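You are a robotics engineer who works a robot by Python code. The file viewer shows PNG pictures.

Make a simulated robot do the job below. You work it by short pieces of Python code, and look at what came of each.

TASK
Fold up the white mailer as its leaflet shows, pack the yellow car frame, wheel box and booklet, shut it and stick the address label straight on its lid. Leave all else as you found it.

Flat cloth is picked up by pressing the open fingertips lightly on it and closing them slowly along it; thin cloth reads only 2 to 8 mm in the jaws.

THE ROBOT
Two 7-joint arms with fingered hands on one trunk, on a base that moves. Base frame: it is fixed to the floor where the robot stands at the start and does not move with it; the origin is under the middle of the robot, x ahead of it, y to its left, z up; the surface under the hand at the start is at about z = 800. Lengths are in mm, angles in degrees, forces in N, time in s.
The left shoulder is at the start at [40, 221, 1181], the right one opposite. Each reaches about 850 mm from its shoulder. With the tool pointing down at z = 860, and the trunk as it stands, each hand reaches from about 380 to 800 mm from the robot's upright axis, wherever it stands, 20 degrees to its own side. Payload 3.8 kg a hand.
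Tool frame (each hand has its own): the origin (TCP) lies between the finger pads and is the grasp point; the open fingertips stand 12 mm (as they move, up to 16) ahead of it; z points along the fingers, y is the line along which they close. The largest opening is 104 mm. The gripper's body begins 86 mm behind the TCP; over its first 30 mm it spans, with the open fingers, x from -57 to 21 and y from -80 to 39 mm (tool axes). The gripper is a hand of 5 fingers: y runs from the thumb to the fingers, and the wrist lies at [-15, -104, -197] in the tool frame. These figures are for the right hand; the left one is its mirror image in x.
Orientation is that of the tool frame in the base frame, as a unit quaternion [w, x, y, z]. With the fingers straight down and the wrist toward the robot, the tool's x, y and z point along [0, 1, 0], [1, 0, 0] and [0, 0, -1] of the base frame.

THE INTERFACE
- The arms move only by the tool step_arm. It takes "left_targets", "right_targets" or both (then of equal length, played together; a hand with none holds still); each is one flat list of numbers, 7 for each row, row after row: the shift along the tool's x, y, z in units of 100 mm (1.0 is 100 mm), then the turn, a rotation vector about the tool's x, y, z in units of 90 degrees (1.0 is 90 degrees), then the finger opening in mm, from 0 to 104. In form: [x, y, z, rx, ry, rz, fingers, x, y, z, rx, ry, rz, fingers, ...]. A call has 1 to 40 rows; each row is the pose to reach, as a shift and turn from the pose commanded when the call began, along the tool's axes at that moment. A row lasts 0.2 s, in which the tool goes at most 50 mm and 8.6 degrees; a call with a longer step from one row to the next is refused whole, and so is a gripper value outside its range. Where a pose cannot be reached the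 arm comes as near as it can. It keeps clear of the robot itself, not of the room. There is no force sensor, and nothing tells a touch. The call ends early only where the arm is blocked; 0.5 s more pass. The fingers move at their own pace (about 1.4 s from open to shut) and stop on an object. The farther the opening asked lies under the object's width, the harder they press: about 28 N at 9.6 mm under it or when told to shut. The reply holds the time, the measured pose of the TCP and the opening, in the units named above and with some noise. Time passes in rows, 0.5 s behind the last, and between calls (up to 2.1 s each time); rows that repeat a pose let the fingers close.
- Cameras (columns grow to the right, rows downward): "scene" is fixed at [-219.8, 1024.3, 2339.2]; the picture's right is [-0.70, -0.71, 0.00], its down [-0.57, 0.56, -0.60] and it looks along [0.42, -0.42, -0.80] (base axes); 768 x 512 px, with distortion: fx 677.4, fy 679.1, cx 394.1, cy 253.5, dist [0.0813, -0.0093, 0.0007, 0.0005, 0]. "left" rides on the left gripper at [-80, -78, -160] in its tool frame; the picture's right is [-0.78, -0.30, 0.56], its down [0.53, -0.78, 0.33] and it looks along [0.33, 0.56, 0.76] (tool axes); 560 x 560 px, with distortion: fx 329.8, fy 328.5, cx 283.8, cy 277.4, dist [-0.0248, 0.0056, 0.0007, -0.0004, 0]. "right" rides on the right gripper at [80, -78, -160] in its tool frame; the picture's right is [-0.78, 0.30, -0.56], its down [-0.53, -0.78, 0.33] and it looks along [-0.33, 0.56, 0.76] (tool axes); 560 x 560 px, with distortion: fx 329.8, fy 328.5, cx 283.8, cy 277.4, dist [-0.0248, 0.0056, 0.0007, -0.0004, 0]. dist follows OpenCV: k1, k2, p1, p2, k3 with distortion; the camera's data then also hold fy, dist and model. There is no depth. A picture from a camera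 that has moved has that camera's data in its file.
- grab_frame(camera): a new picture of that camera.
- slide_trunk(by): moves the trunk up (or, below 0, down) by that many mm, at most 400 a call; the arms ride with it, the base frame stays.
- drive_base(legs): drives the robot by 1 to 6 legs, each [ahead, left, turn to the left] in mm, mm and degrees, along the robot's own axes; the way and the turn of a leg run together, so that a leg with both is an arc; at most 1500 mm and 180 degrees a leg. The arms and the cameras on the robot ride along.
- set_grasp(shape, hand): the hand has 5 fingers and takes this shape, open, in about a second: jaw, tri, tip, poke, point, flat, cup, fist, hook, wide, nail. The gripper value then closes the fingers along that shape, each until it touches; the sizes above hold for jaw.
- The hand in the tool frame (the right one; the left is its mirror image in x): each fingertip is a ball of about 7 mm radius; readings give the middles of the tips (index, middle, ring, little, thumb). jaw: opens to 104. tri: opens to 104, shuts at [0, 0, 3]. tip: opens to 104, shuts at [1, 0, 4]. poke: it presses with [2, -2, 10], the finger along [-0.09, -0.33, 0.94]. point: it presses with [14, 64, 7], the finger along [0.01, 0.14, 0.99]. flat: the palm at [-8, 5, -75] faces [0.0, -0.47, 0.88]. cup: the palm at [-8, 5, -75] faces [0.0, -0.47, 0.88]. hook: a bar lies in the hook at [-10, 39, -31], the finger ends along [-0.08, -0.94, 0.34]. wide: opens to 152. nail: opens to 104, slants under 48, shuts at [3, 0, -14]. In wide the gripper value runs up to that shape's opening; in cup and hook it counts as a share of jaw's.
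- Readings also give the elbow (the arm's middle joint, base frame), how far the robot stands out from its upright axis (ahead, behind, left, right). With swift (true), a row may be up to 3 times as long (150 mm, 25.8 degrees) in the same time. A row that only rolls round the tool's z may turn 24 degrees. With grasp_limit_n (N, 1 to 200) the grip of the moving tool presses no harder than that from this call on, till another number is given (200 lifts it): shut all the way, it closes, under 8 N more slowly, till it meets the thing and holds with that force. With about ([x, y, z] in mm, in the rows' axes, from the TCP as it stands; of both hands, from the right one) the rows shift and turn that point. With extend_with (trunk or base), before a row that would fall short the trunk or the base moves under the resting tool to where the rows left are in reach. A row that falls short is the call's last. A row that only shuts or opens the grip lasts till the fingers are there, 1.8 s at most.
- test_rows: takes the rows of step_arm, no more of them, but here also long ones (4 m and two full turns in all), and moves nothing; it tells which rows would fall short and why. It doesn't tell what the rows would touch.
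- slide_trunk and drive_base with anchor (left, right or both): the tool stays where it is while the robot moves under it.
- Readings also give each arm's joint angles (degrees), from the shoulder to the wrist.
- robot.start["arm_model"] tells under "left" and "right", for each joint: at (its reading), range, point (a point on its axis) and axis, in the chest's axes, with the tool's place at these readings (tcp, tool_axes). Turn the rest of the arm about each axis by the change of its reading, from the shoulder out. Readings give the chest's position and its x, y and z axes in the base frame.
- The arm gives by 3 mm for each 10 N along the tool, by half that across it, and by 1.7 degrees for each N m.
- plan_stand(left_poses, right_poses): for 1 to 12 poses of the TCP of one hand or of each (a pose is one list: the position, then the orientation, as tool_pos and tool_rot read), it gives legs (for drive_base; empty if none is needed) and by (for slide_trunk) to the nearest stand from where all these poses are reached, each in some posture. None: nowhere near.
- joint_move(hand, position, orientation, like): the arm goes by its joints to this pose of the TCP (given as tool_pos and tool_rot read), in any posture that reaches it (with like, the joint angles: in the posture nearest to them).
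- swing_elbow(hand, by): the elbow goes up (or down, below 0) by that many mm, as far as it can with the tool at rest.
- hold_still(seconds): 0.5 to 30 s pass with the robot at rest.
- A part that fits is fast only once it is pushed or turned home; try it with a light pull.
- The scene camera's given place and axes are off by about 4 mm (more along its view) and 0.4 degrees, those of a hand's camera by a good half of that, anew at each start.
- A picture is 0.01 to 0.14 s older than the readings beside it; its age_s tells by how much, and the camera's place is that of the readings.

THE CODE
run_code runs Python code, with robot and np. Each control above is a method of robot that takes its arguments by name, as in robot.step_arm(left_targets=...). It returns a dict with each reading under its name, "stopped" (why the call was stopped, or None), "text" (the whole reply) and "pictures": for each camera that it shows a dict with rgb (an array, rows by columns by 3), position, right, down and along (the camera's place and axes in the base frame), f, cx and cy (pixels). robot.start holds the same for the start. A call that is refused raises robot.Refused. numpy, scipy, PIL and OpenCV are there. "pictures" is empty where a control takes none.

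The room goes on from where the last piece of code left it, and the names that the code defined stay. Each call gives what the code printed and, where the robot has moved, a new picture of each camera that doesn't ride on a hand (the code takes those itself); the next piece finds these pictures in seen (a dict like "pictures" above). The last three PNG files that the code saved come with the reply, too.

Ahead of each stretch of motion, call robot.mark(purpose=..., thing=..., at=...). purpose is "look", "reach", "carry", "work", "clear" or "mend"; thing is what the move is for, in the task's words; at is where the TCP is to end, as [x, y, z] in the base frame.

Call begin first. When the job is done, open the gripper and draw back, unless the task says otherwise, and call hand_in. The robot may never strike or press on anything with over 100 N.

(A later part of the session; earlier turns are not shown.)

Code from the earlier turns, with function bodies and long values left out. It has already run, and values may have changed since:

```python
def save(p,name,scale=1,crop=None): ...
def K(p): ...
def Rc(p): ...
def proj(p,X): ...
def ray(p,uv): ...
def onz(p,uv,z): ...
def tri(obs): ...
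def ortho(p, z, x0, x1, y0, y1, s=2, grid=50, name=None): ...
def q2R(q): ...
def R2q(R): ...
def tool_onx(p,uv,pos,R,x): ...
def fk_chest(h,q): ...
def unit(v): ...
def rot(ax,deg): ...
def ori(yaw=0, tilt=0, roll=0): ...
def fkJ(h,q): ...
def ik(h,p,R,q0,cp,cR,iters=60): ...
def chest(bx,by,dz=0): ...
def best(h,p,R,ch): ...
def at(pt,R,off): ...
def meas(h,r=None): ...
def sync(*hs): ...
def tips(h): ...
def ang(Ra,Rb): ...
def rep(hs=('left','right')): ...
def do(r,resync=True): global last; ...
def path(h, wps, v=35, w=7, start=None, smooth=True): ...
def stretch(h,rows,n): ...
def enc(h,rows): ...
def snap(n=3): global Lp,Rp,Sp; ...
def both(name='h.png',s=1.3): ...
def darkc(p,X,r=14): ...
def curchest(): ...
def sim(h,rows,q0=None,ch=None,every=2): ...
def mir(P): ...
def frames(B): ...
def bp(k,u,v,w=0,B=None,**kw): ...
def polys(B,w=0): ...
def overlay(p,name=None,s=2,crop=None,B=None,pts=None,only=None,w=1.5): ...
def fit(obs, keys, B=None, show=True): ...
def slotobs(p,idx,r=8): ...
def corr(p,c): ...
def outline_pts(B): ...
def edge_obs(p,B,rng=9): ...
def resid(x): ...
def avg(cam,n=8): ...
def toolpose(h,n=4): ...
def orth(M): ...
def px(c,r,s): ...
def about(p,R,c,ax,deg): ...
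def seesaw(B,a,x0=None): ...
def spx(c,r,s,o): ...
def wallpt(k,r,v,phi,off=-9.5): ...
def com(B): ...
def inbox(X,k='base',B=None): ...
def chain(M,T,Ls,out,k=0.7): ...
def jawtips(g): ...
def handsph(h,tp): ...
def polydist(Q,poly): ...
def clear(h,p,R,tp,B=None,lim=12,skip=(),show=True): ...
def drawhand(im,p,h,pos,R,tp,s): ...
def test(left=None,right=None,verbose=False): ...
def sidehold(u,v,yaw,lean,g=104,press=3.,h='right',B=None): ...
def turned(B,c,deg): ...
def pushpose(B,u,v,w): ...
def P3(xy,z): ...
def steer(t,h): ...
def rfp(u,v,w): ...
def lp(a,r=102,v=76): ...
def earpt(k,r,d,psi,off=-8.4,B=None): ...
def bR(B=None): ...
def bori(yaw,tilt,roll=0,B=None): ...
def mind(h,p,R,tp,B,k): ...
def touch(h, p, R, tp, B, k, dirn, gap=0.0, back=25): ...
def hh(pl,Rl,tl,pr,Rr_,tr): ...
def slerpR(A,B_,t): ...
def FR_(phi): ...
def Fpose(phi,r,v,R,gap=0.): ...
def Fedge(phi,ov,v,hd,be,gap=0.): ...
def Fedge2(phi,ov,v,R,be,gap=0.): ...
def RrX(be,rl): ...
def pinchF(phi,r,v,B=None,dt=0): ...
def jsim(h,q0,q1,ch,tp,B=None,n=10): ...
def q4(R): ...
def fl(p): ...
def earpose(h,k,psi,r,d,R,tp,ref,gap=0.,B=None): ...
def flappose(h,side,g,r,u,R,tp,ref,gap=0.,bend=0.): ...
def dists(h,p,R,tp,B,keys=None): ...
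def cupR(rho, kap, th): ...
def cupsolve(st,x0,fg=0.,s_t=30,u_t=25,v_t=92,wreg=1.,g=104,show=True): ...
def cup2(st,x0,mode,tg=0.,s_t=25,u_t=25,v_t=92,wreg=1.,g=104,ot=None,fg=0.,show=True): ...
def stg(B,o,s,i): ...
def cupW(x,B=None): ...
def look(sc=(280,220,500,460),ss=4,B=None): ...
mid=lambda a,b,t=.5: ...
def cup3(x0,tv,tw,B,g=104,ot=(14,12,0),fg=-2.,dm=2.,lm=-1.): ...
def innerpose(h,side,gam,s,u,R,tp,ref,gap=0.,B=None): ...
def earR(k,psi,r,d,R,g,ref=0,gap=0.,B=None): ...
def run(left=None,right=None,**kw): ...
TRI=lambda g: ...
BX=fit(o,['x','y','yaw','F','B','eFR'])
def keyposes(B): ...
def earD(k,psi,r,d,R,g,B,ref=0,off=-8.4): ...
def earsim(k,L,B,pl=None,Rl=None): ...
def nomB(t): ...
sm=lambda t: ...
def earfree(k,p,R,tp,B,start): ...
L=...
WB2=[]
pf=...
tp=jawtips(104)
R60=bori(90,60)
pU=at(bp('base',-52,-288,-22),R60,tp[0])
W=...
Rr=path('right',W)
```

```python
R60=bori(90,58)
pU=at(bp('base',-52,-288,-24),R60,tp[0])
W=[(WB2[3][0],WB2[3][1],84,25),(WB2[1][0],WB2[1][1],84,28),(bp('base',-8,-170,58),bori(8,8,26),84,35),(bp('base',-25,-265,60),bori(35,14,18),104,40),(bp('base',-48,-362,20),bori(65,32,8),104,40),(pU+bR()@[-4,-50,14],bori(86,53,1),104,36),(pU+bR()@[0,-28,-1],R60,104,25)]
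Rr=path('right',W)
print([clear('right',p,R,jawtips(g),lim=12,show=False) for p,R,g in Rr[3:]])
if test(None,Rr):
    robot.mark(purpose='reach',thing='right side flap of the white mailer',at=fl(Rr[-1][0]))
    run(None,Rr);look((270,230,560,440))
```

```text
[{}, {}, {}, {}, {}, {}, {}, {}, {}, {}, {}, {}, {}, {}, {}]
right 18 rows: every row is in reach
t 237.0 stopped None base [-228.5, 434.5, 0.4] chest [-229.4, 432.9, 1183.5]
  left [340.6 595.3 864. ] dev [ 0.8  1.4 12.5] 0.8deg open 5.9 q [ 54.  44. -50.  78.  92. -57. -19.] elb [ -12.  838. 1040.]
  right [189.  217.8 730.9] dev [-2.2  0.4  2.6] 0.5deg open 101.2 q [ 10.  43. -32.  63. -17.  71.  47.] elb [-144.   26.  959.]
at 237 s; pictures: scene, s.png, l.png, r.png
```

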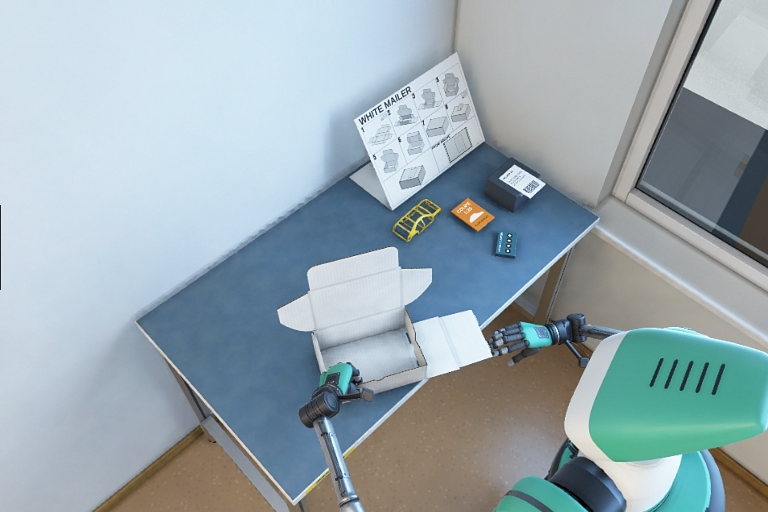

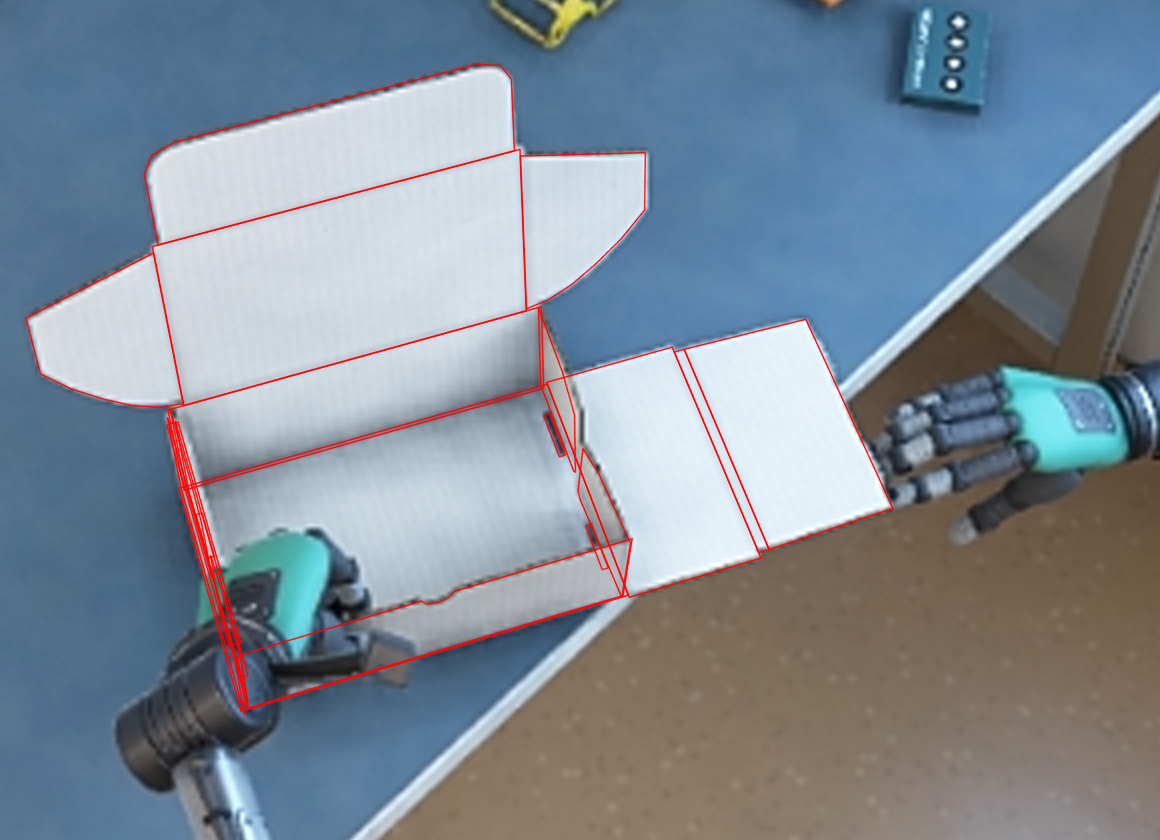

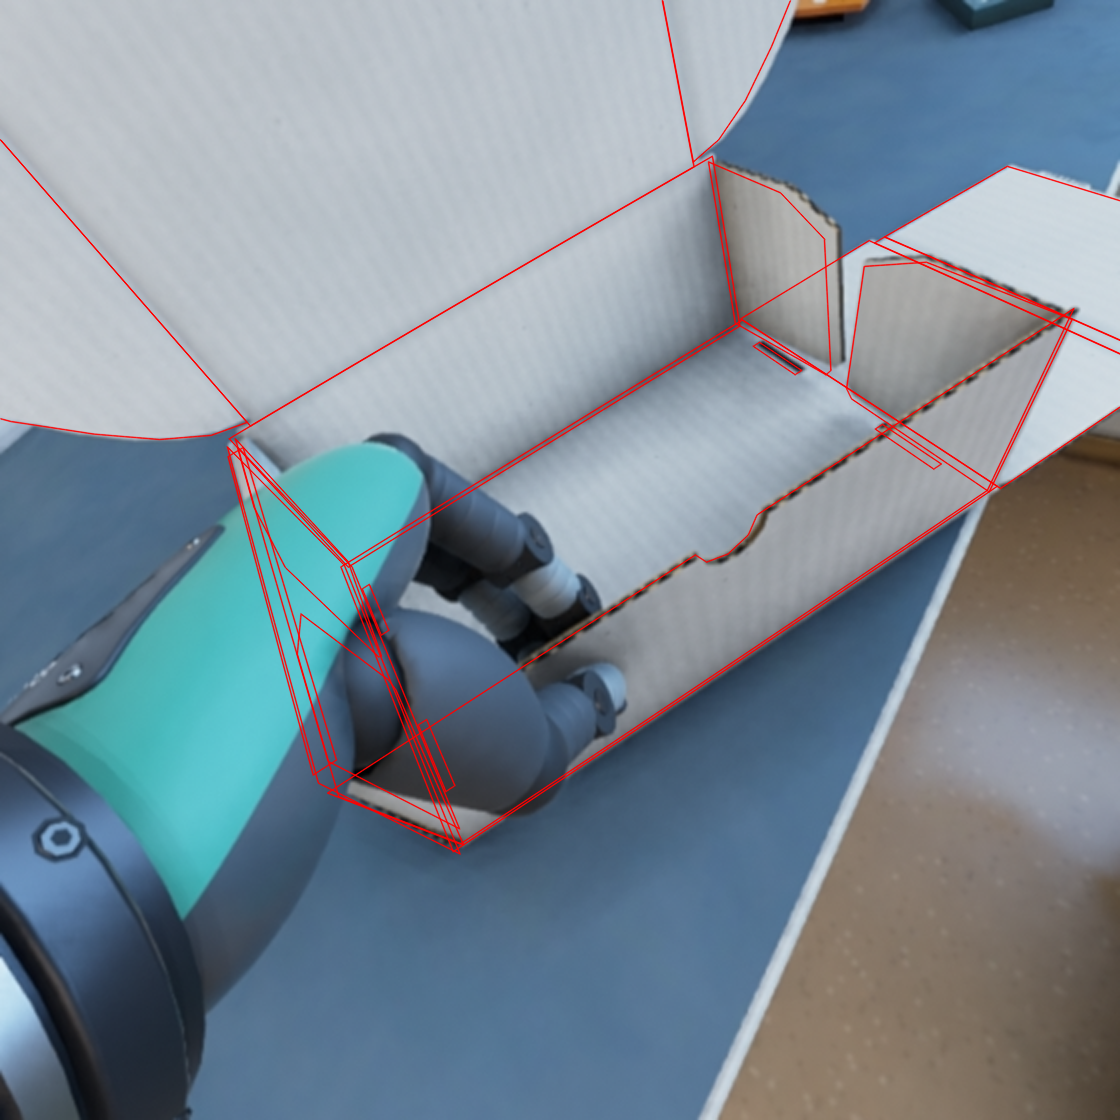

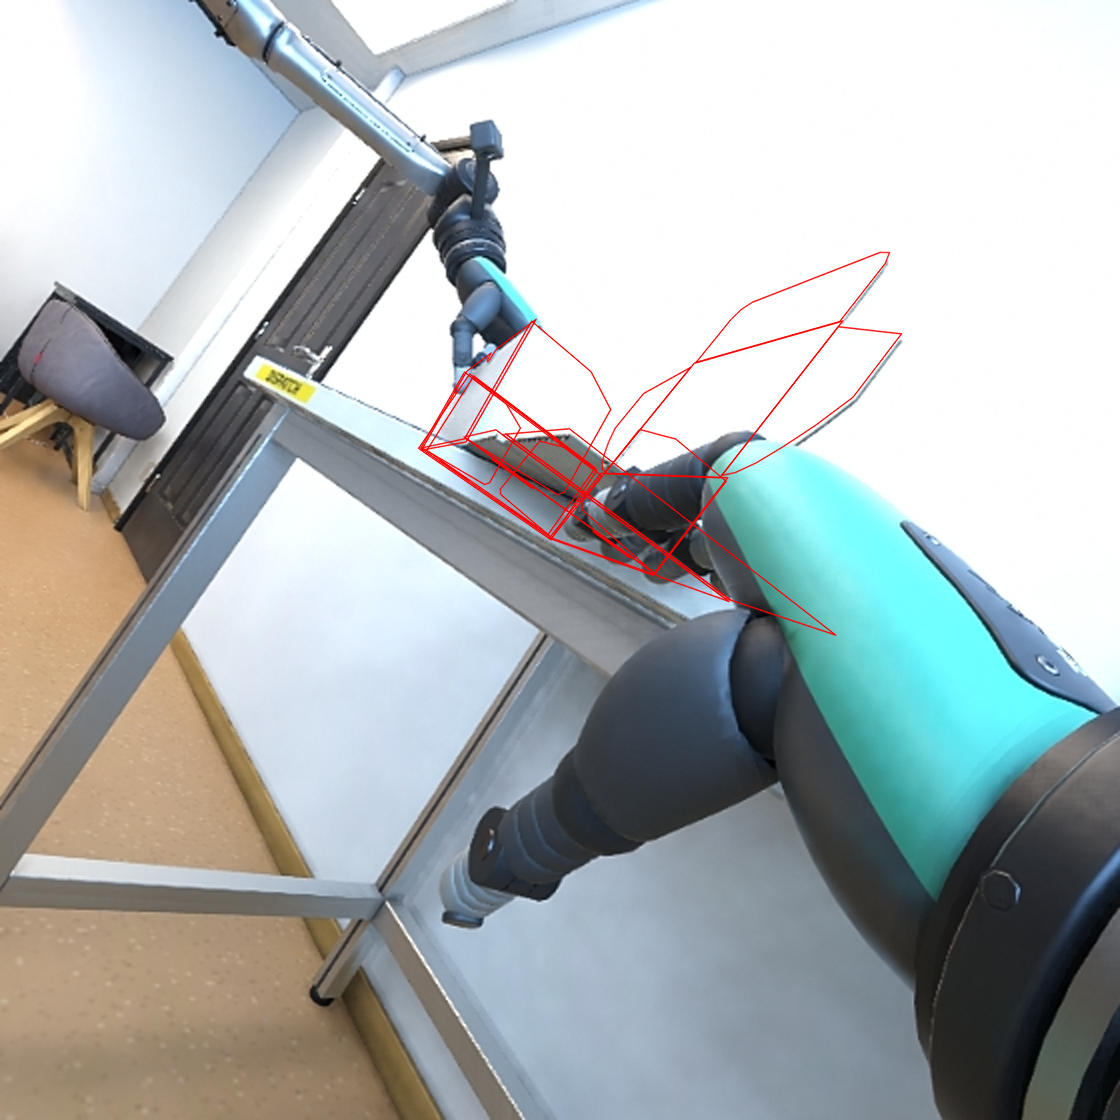

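```python
BX.update(eBR=89,eFR=92)
WL=[]
for g,r,u,tl in [(6,163,-52,57),(20,160,-48,55),(35,156,-42,51),(50,153,-34,47),(65,150,-28,42),(80,150,-24,36),(92,150,-22,31)]:
    R=bori(90,tl);p,R,nm,x,B=flappose('right','R',g,r,u,R,tp,0);WL.append((p,R,104))
    print(g,inbox(p).round(),nm,x.round(),clear('right',p,R,tp,B,lim=20,show=False))
WR=[]
for gam,s,tl,g in [(-70,55,28,104),(-45,55,24,104),(-20,55,18,104),(0,55,12,104),(20,55,7,90),(40,55,3,66),(58,55,0,44),(74,55,0,26)]:
    R=bori(90,tl);t=jawtips(g);p,R,nm,x,B=innerpose('right','R',gam,s,-20,R,t,0);WR.append((p,R,g))
    print(gam,inbox(p).round(),nm,x.round(),clear('right',p,R,t,B,lim=15,show=False),hh(*meas('left'),TRI(3),p,R,t))
Rr=path('right',[(pU,R60,104,16)]+[(*w,26) for w in WL])
test(None,Rr);q=sim('right',Rr,every=3);sim('right',path('right',WR,start=WL[-1][:2]),q0=q);
```

```text
6 [ -46. -325.  -53.] ring2 [ -18. -305.   10.] {'iR': ('ring2', 0), 'table': ('little3', 12)}
20 [ -42. -319.   -9.] ring2 [ -14. -297.   53.] {'iR': ('ring2', 0)}
35 [ -36. -301.   34.] ring2 [  -8. -275.   94.] {'iR': ('ring2', 0)}
50 [ -28. -275.   70.] middle2 [ -17. -242.  125.] {'iR': ('middle2', 0)}
65 [ -22. -242.   96.] index3 [ -28. -196.  132.] {'iR': ('index3', 0)}
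80 [ -18. -209.  115.] index3 [ -24. -159.  146.] {'iR': ('index3', 0)}
92 [ -16. -181.  123.] index3 [ -22. -128.  150.] {'iR': ('index3', 0)}
-70 [ -14. -167.  125.] index3 [ -20. -112.  149.] {'iR': ('index3', 0)} (157, 'index1', 'index3')
-45 [ -14. -144.  118.] index3 [-20. -88. 139.] {'iR': ('index3', 0)} (132, 'index1', 'index3')
-20 [ -14. -129.  105.] index3 [-20. -71. 119.] {'iR': ('index3', 0)} (111, 'index1', 'index3')
0 [ -14. -123.   91.] index3 [-20. -64.  99.] {'iR': ('index3', 0)} (102, 'index2', 'index3')
20 [ -14. -116.   76.] index3 [-20. -64.  78.] {'iR': ('index3', 0)} (100, 'index2', 'index2')
40 [ -14. -111.   62.] index3 [-20. -70.  60.] {'iR': ('index3', 0)} (100, 'index2', 'index2')
58 [ -14. -111.   50.] index3 [-20. -82.  46.] {'eFR': ('thumb3', 12), 'oR': ('thumb3', 6), 'iR': ('index3', 0)} (101, 'index2', 'index1')
74 [-14. -68.  56.] thumb2 [ -16. -101.   69.] {'eFR': ('thumb2', 5), 'oR': ('thumb2', 8), 'sR': ('thumb2', 1), 'iR': ('thumb2', 0)} (66, 'index2', 'index1')
right 12 rows: every row is in reach
   0 p [198. 232. 729.] e0 m46 [ 12.  43. -34.  63. -16.  69.  47.] elb [-140.   27.  957.] wr [112.  26. 745.]
   3 p [209. 244. 787.] e0 m59 [ 10.  53. -36.  81. -11.  56.  51.] elb [-149.  -11.  993.] wr [123.  39. 814.]
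   6 p [233. 269. 856.] e0 m47 [ 18.  63. -40.  97. -13.  40.  63.] elb [-134.  -39. 1037.] wr [149.  68. 907.]
   9 p [269. 316. 905.] e0 m41 [ 43.  64. -58. 103. -32.  27.  91.] elb [ -84.  -39. 1069.] wr [190. 125. 991.]
   11 p [294. 356. 925.] e0 m41 [ 68.  59. -79. 103. -52.  23. 120.] elb [ -30.  -23. 1103.] wr [ 222.  179. 1040.]
   0 p [311. 384. 921.] e0 m36 [ 81.  52. -91.  99. -63.  22. 136.] elb [   8.    0. 1127.] wr [ 244.  218. 1056.]
   2 p [323. 408. 891.] e0 m18 [  93.   40. -106.   91.  -72.   26.  154.] elb [  54.   48. 1161.] wr [ 272.  274. 1063.]
   4 p [332. 426. 853.] e0 m12 [  94.   28. -109.   79.  -75.   34.  160.] elb [  84.  103. 1161.] wr [ 298.  326. 1050.]
   5 p [347. 456. 857.] e0 m12 [  93.   22. -107.   72.  -74.   36.  160.] elb [  93.  133. 1156.] wr [ 313.  356. 1054.]
at 237 s; pictures: scene
```

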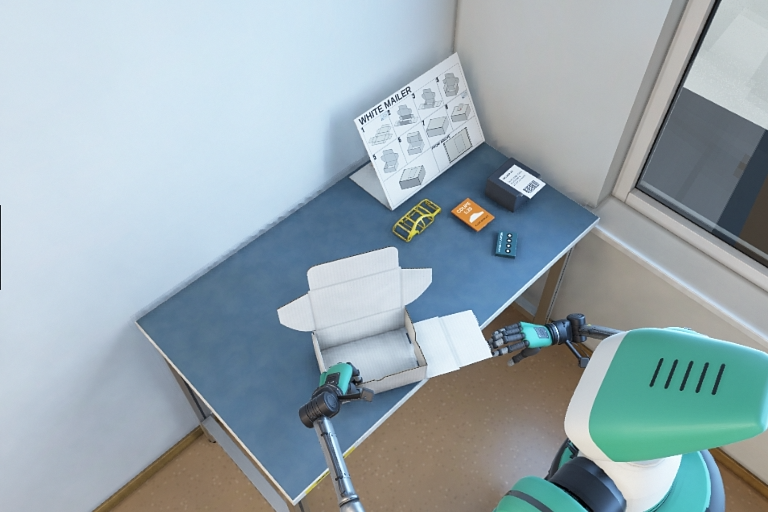

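```python
def planflap(ro,tl_end,hd=90):
    WL=[]
    for g,r,u,tl in [(6,163,-52,57),(20,160,-48,55),(35,156,-42,51),(50,153,-34,47),(65,150,-28,42),(80,150,-24,37),(92,150,-22,33)]:
        R=bori(90+(hd-90)*g/92,tl,ro*min(1,g/80));p,R,nm,x,B=flappose('right','R',g,r,u,R,tp,0);WL.append((p,R,104))
    WR=[]
    for gam,s,tl,g in [(-70,55,30,104),(-45,55,26,104),(-20,55,20,104),(0,55,15,104),(20,55,tl_end+5,90),(40,55,tl_end+2,66),(58,55,tl_end,44)]:
        R=bori(hd,tl,ro);t=jawtips(g);p,R,nm,x,B=innerpose('right','R',gam,s,-20,R,t,0);WR.append((p,R,g))
    WR.append((bp('base',-14,-121,39),R,10))
    return WL,WR
import io,contextlib
for ro,te,hd in [(0,0,90),(-12,4,90),(12,4,90),(-20,4,90),(-12,4,82)]:
    WL,WR=planflap(ro,te,hd);rows=path('right',[(pU,R60,104,16)]+[(*w,26) for w in WL+WR])
    with contextlib.redirect_stdout(io.StringIO()): q=sim('right',rows)
    print(ro,te,hd,q.round());test(None,rows)
```

```text
0 0 90 [  95.   31. -112.   82.  -74.   32.  159.]
right 19 rows: every row is in reach
-12 4 90 [ 118.   15. -147.   92.  -17.   -2.  121.]
right 18 rows: every row is in reach
12 4 90 [  86.   31. -102.   73.  -58.   40.  143.]
right 18 rows: every row is in reach
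-20 4 90 [ 114.   21. -141.   97.   29.  -14.   63.]
right 18 rows: every row is in reach
-12 4 82 [ 103.   30. -124.   95.   57.  -23.   33.]
right 18 rows: every row is in reach
at 237 s; pictures: scene
```

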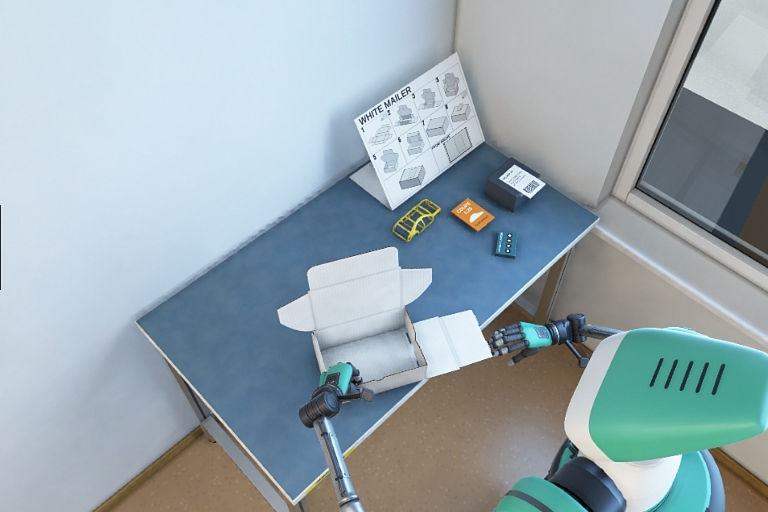

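```python
WL,WR=planflap(8,3,90)
Rr=path('right',[(pU,R60,104,16)]+[(*w,24) for w in WL])
if test(None,Rr):
    robot.mark(purpose='work',thing='right side flap of the white mailer',at=fl(Rr[-1][0]))
    run(None,Rr);BX['oR']=91;look((270,230,520,440))
```

```text
right 13 rows: every row is in reach
t 240.2 stopped None base [-228.5, 434.5, 0.4] chest [-229.4, 432.6, 1183.5]
  left [340.7 595.2 863.9] dev [ 0.9  1.3 12.4] 0.9deg open 6.0 q [ 54.  44. -50.  78.  92. -57. -19.] elb [ -12.  838. 1040.]
  right [292.  360.  923.6] dev [0.7 1.1 1.3] 0.8deg open 103.0 q [ 57.  56. -67.  99. -51.  29. 121.] elb [ -34.  -15. 1074.]
at 240 s; pictures: scene, s.png, l.png, r.png
```

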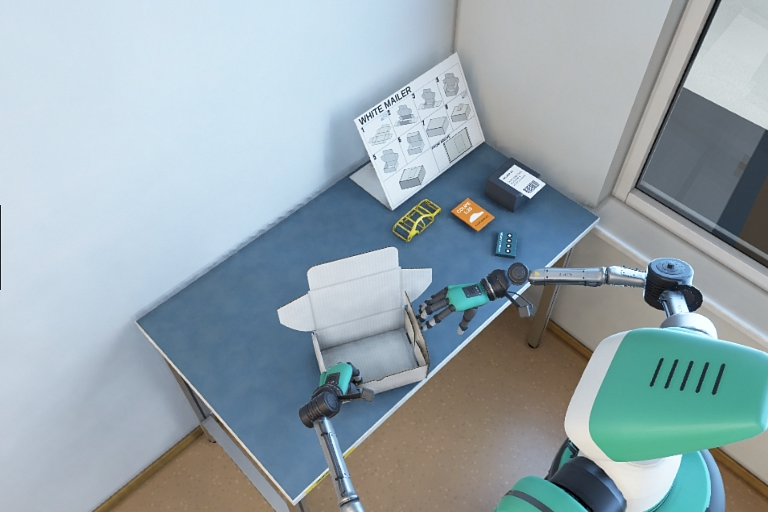

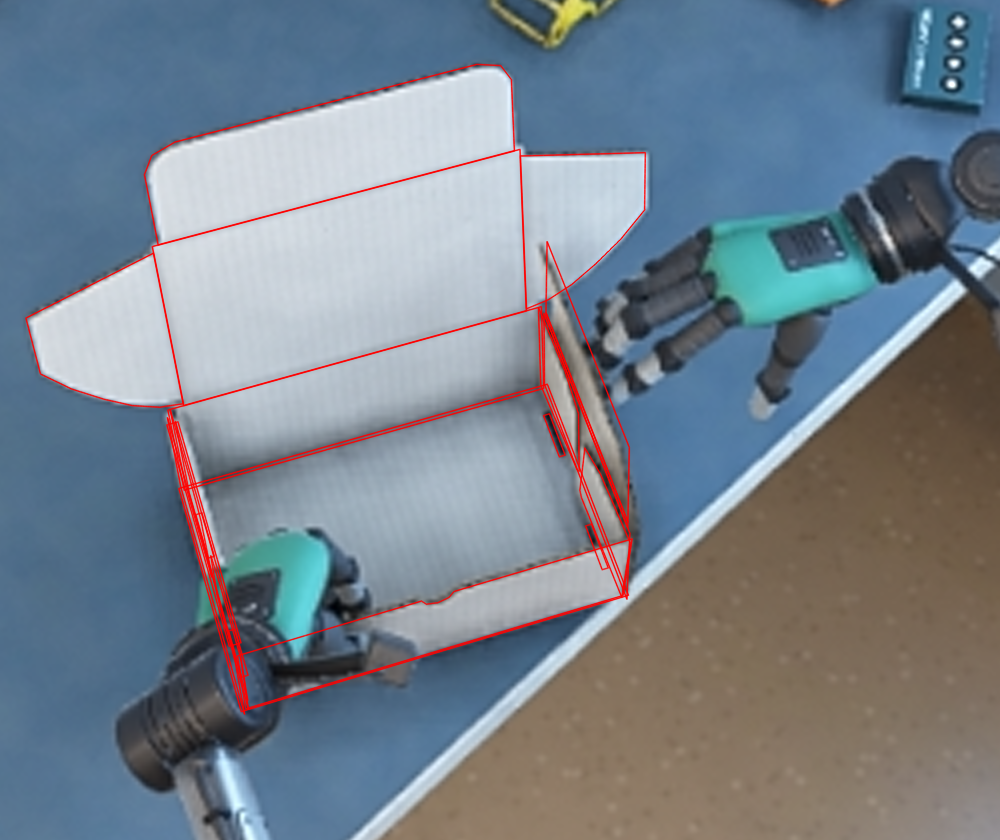

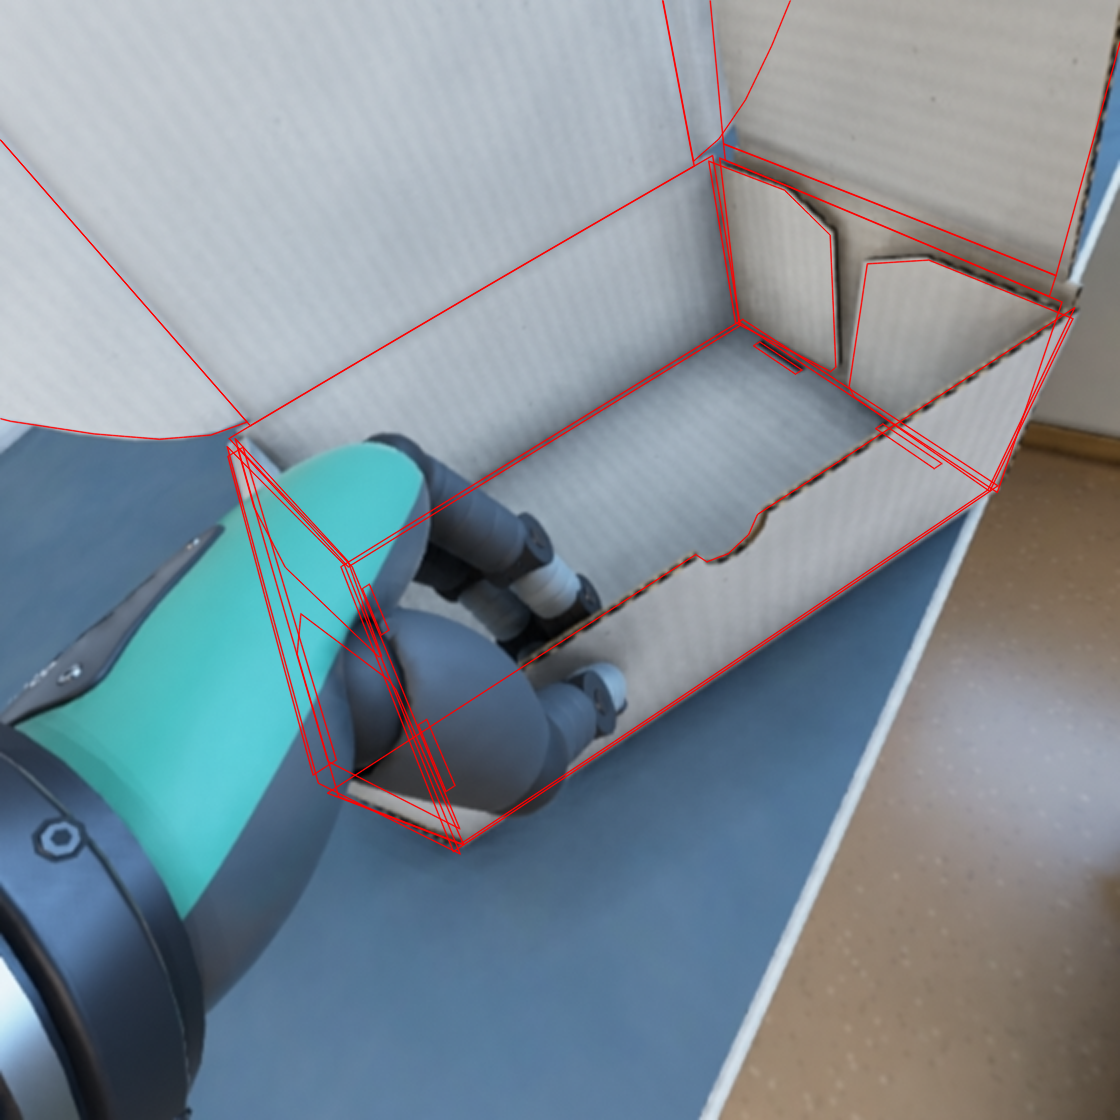

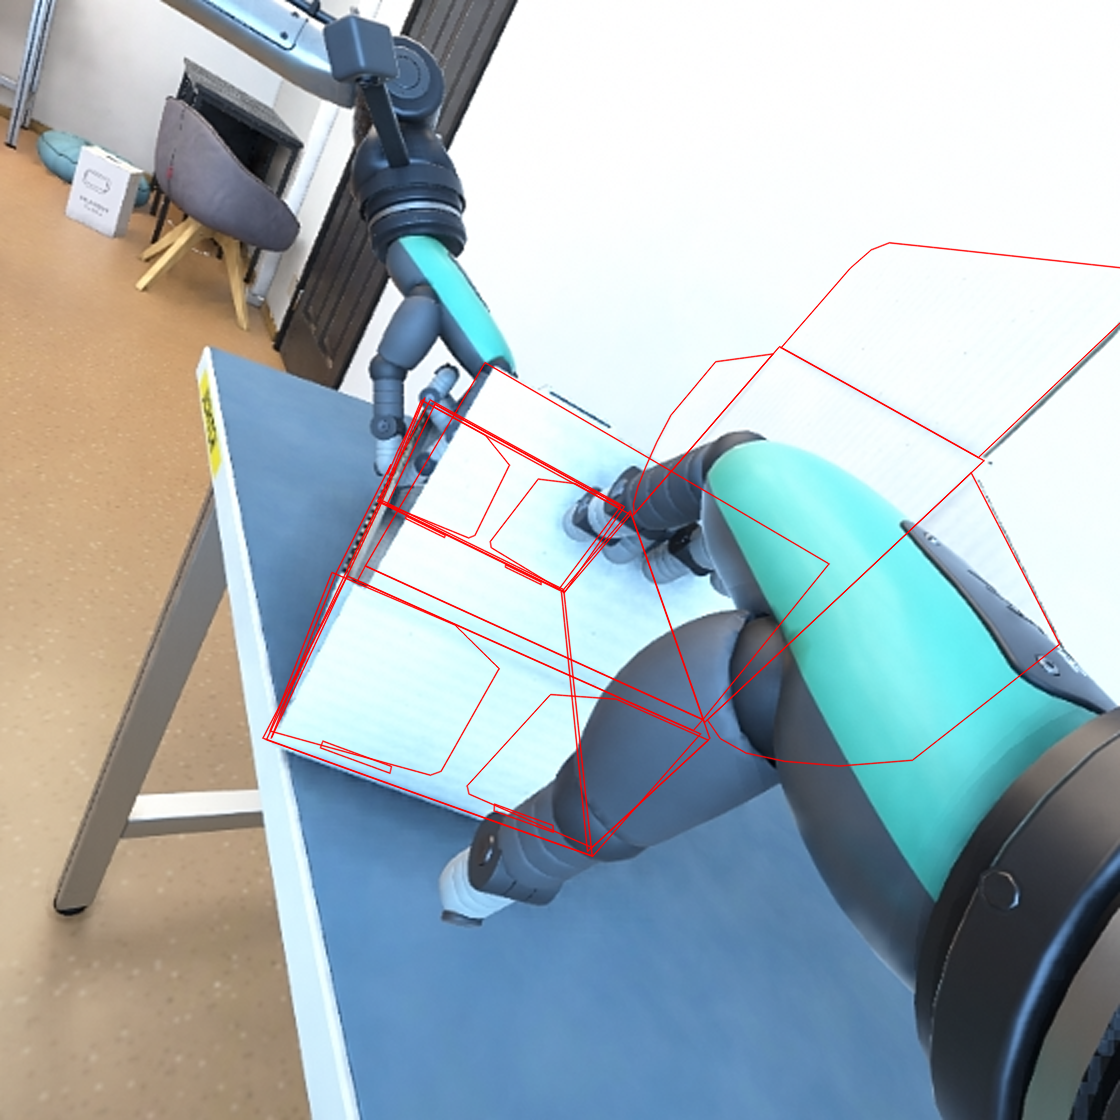

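```python
Rr=path('right',[(*w,14) for w in WR[:5]])
if test(None,Rr):
    robot.mark(purpose='work',thing='right inner wall of the white mailer',at=fl(Rr[-1][0]))
    run(None,Rr);BX.update(oR=88,sR=84,iR=28);look((270,230,520,440));print(inbox(tips('right')))
```

```text
right 7 rows: every row is in reach
t 242.2 stopped None base [-228.5, 434.5, 0.4] chest [-230.2, 432.6, 1185.5]
  left [340.7 595.3 863.8] dev [ 0.9  1.4 12.3] 1.0deg open 6.0 q [ 54.  43. -50.  78.  92. -57. -19.] elb [ -12.  838. 1040.]
  right [325.8 417.1 880.7] dev [0.7 3.2 2.9] 0.7deg open 94.3 q [ 80.  36. -87.  81. -76.  41. 152.] elb [  60.   70. 1110.]
[[ -20.9  -62.5   80.6]
 [  -4.4  -58.6   81.5]
 [  12.4  -59.4   82.6]
 [  29.   -65.4   96.2]
 [ -16.5 -150.1   68.2]]
at 242 s; pictures: scene, s.png, l.png, r.png
```

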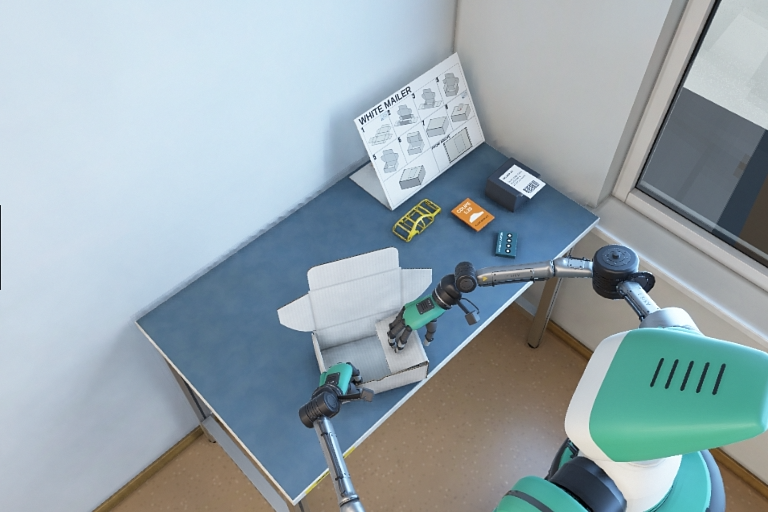

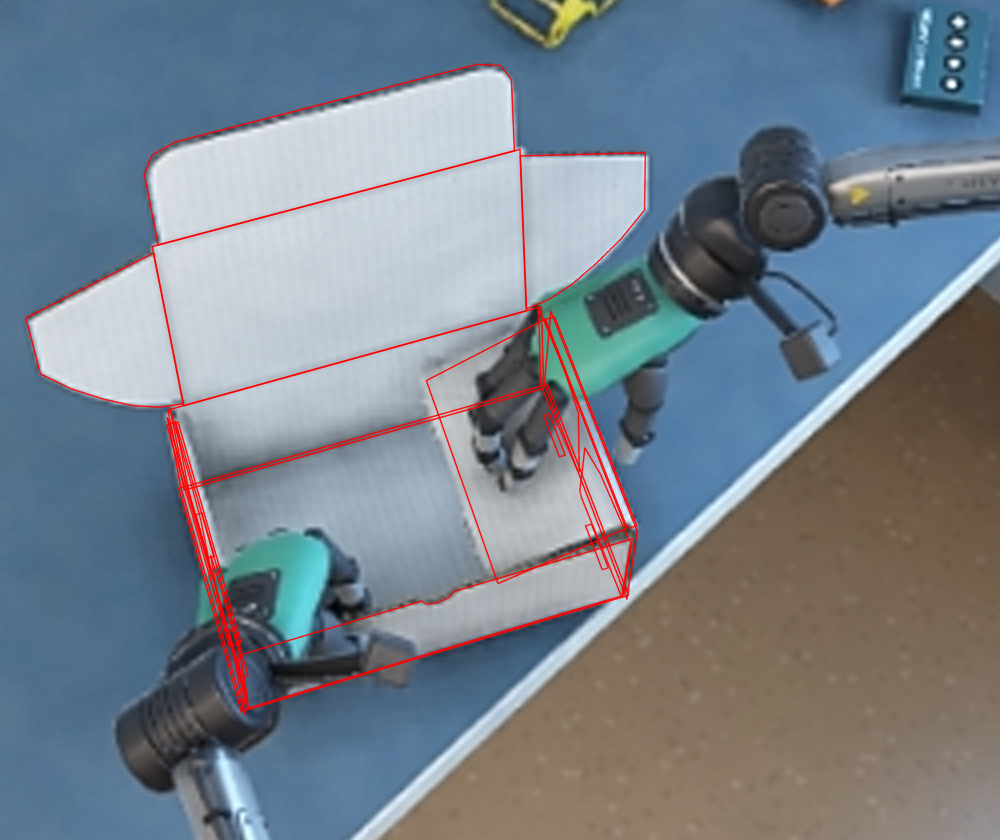

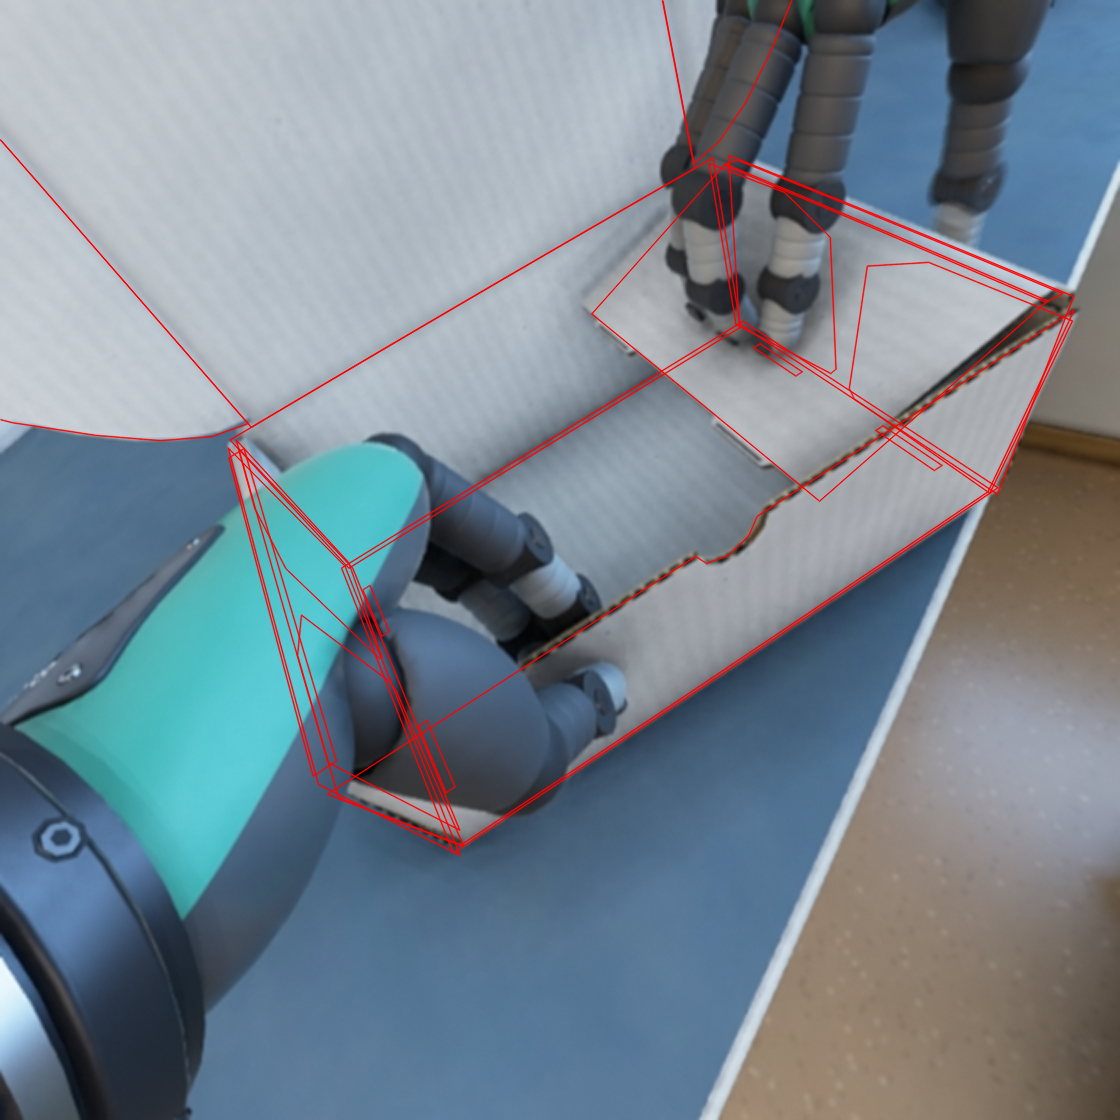

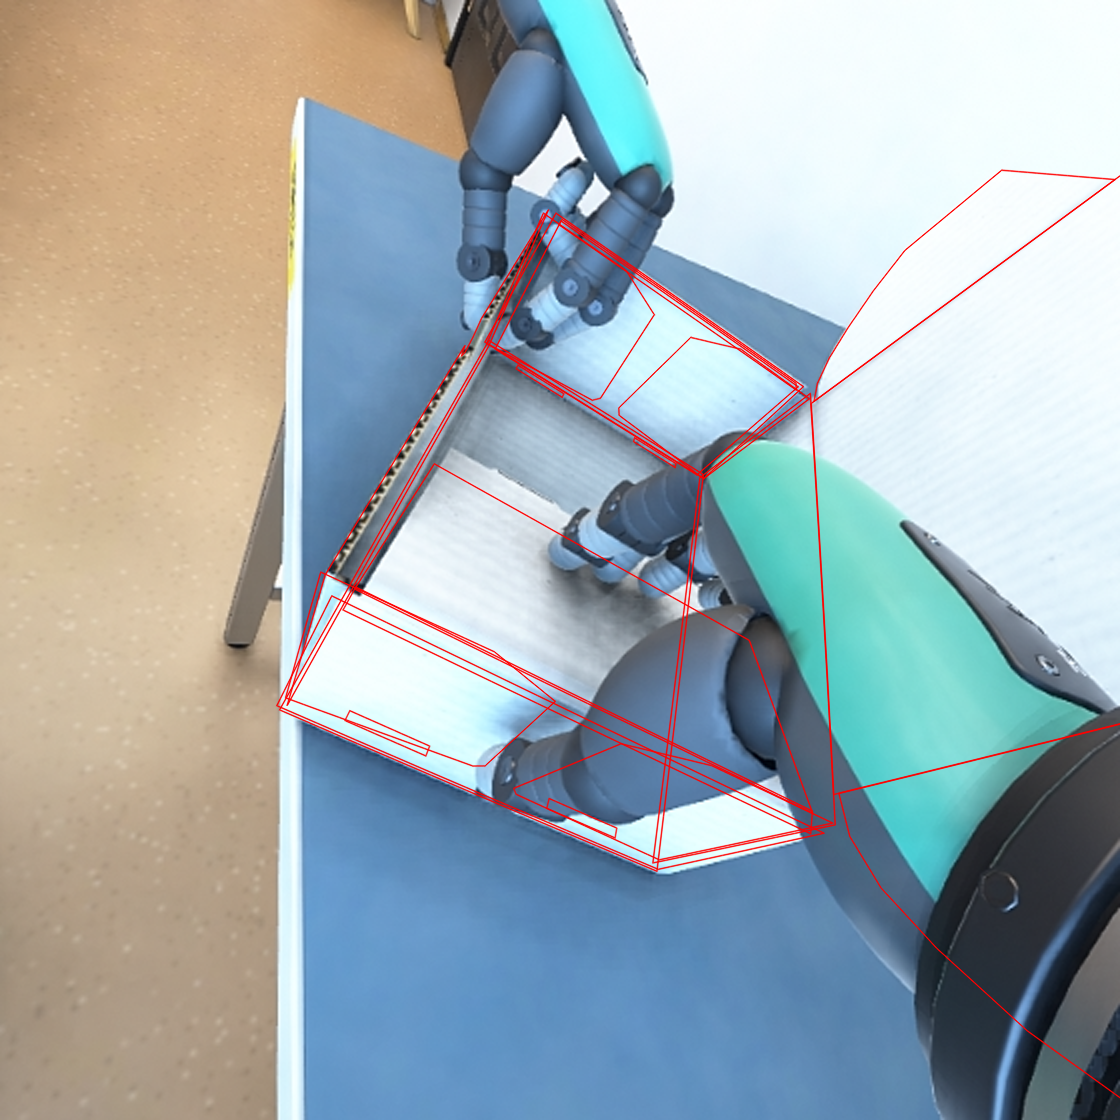

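```python
Rf=WR[-1][1]
Rr=path('right',[(WR[5][0],WR[5][1],70,8),(WR[6][0],WR[6][1],50,8),(bp('base',-14,-117,42),Rf,30,6),(bp('base',-14,-121.5,39),Rf,14,4)])
Rr+=[(Rr[-1][0],Rf,4)]
if test(None,Rr):
    robot.mark(purpose='work',thing='right inner wall of the white mailer',at=fl(Rr[-1][0]))
    run(None,Rr,grasp_limit_n=24);BX.update(oR=90,sR=90,iR=90);look((270,230,520,440));print(inbox(tips('right')))
```

```text
right 8 rows: every row is in reach
t 244.8 stopped None base [-228.5, 434.5, 0.4] chest [-230.3, 432.1, 1185.4]
  left [340.7 595.2 863.8] dev [ 0.9  1.3 12.3] 0.8deg open 6.0 q [ 54.  43. -50.  78.  92. -57. -19.] elb [ -12.  838. 1040.]
  right [322.1 410.7 840.8] dev [-0.7  2.5  0.5] 0.8deg open 46.7 q [ 78.  32. -90.  76. -77.  43. 152.] elb [  62.   81. 1101.]
[[ -21.7  -80.    37.5]
 [  -5.2  -82.5   35.8]
 [  12.8  -81.7   37.2]
 [  27.7  -80.5   49.2]
 [ -17.4 -131.3   37.6]]
at 245 s; pictures: scene, s.png, l.png, r.png
```

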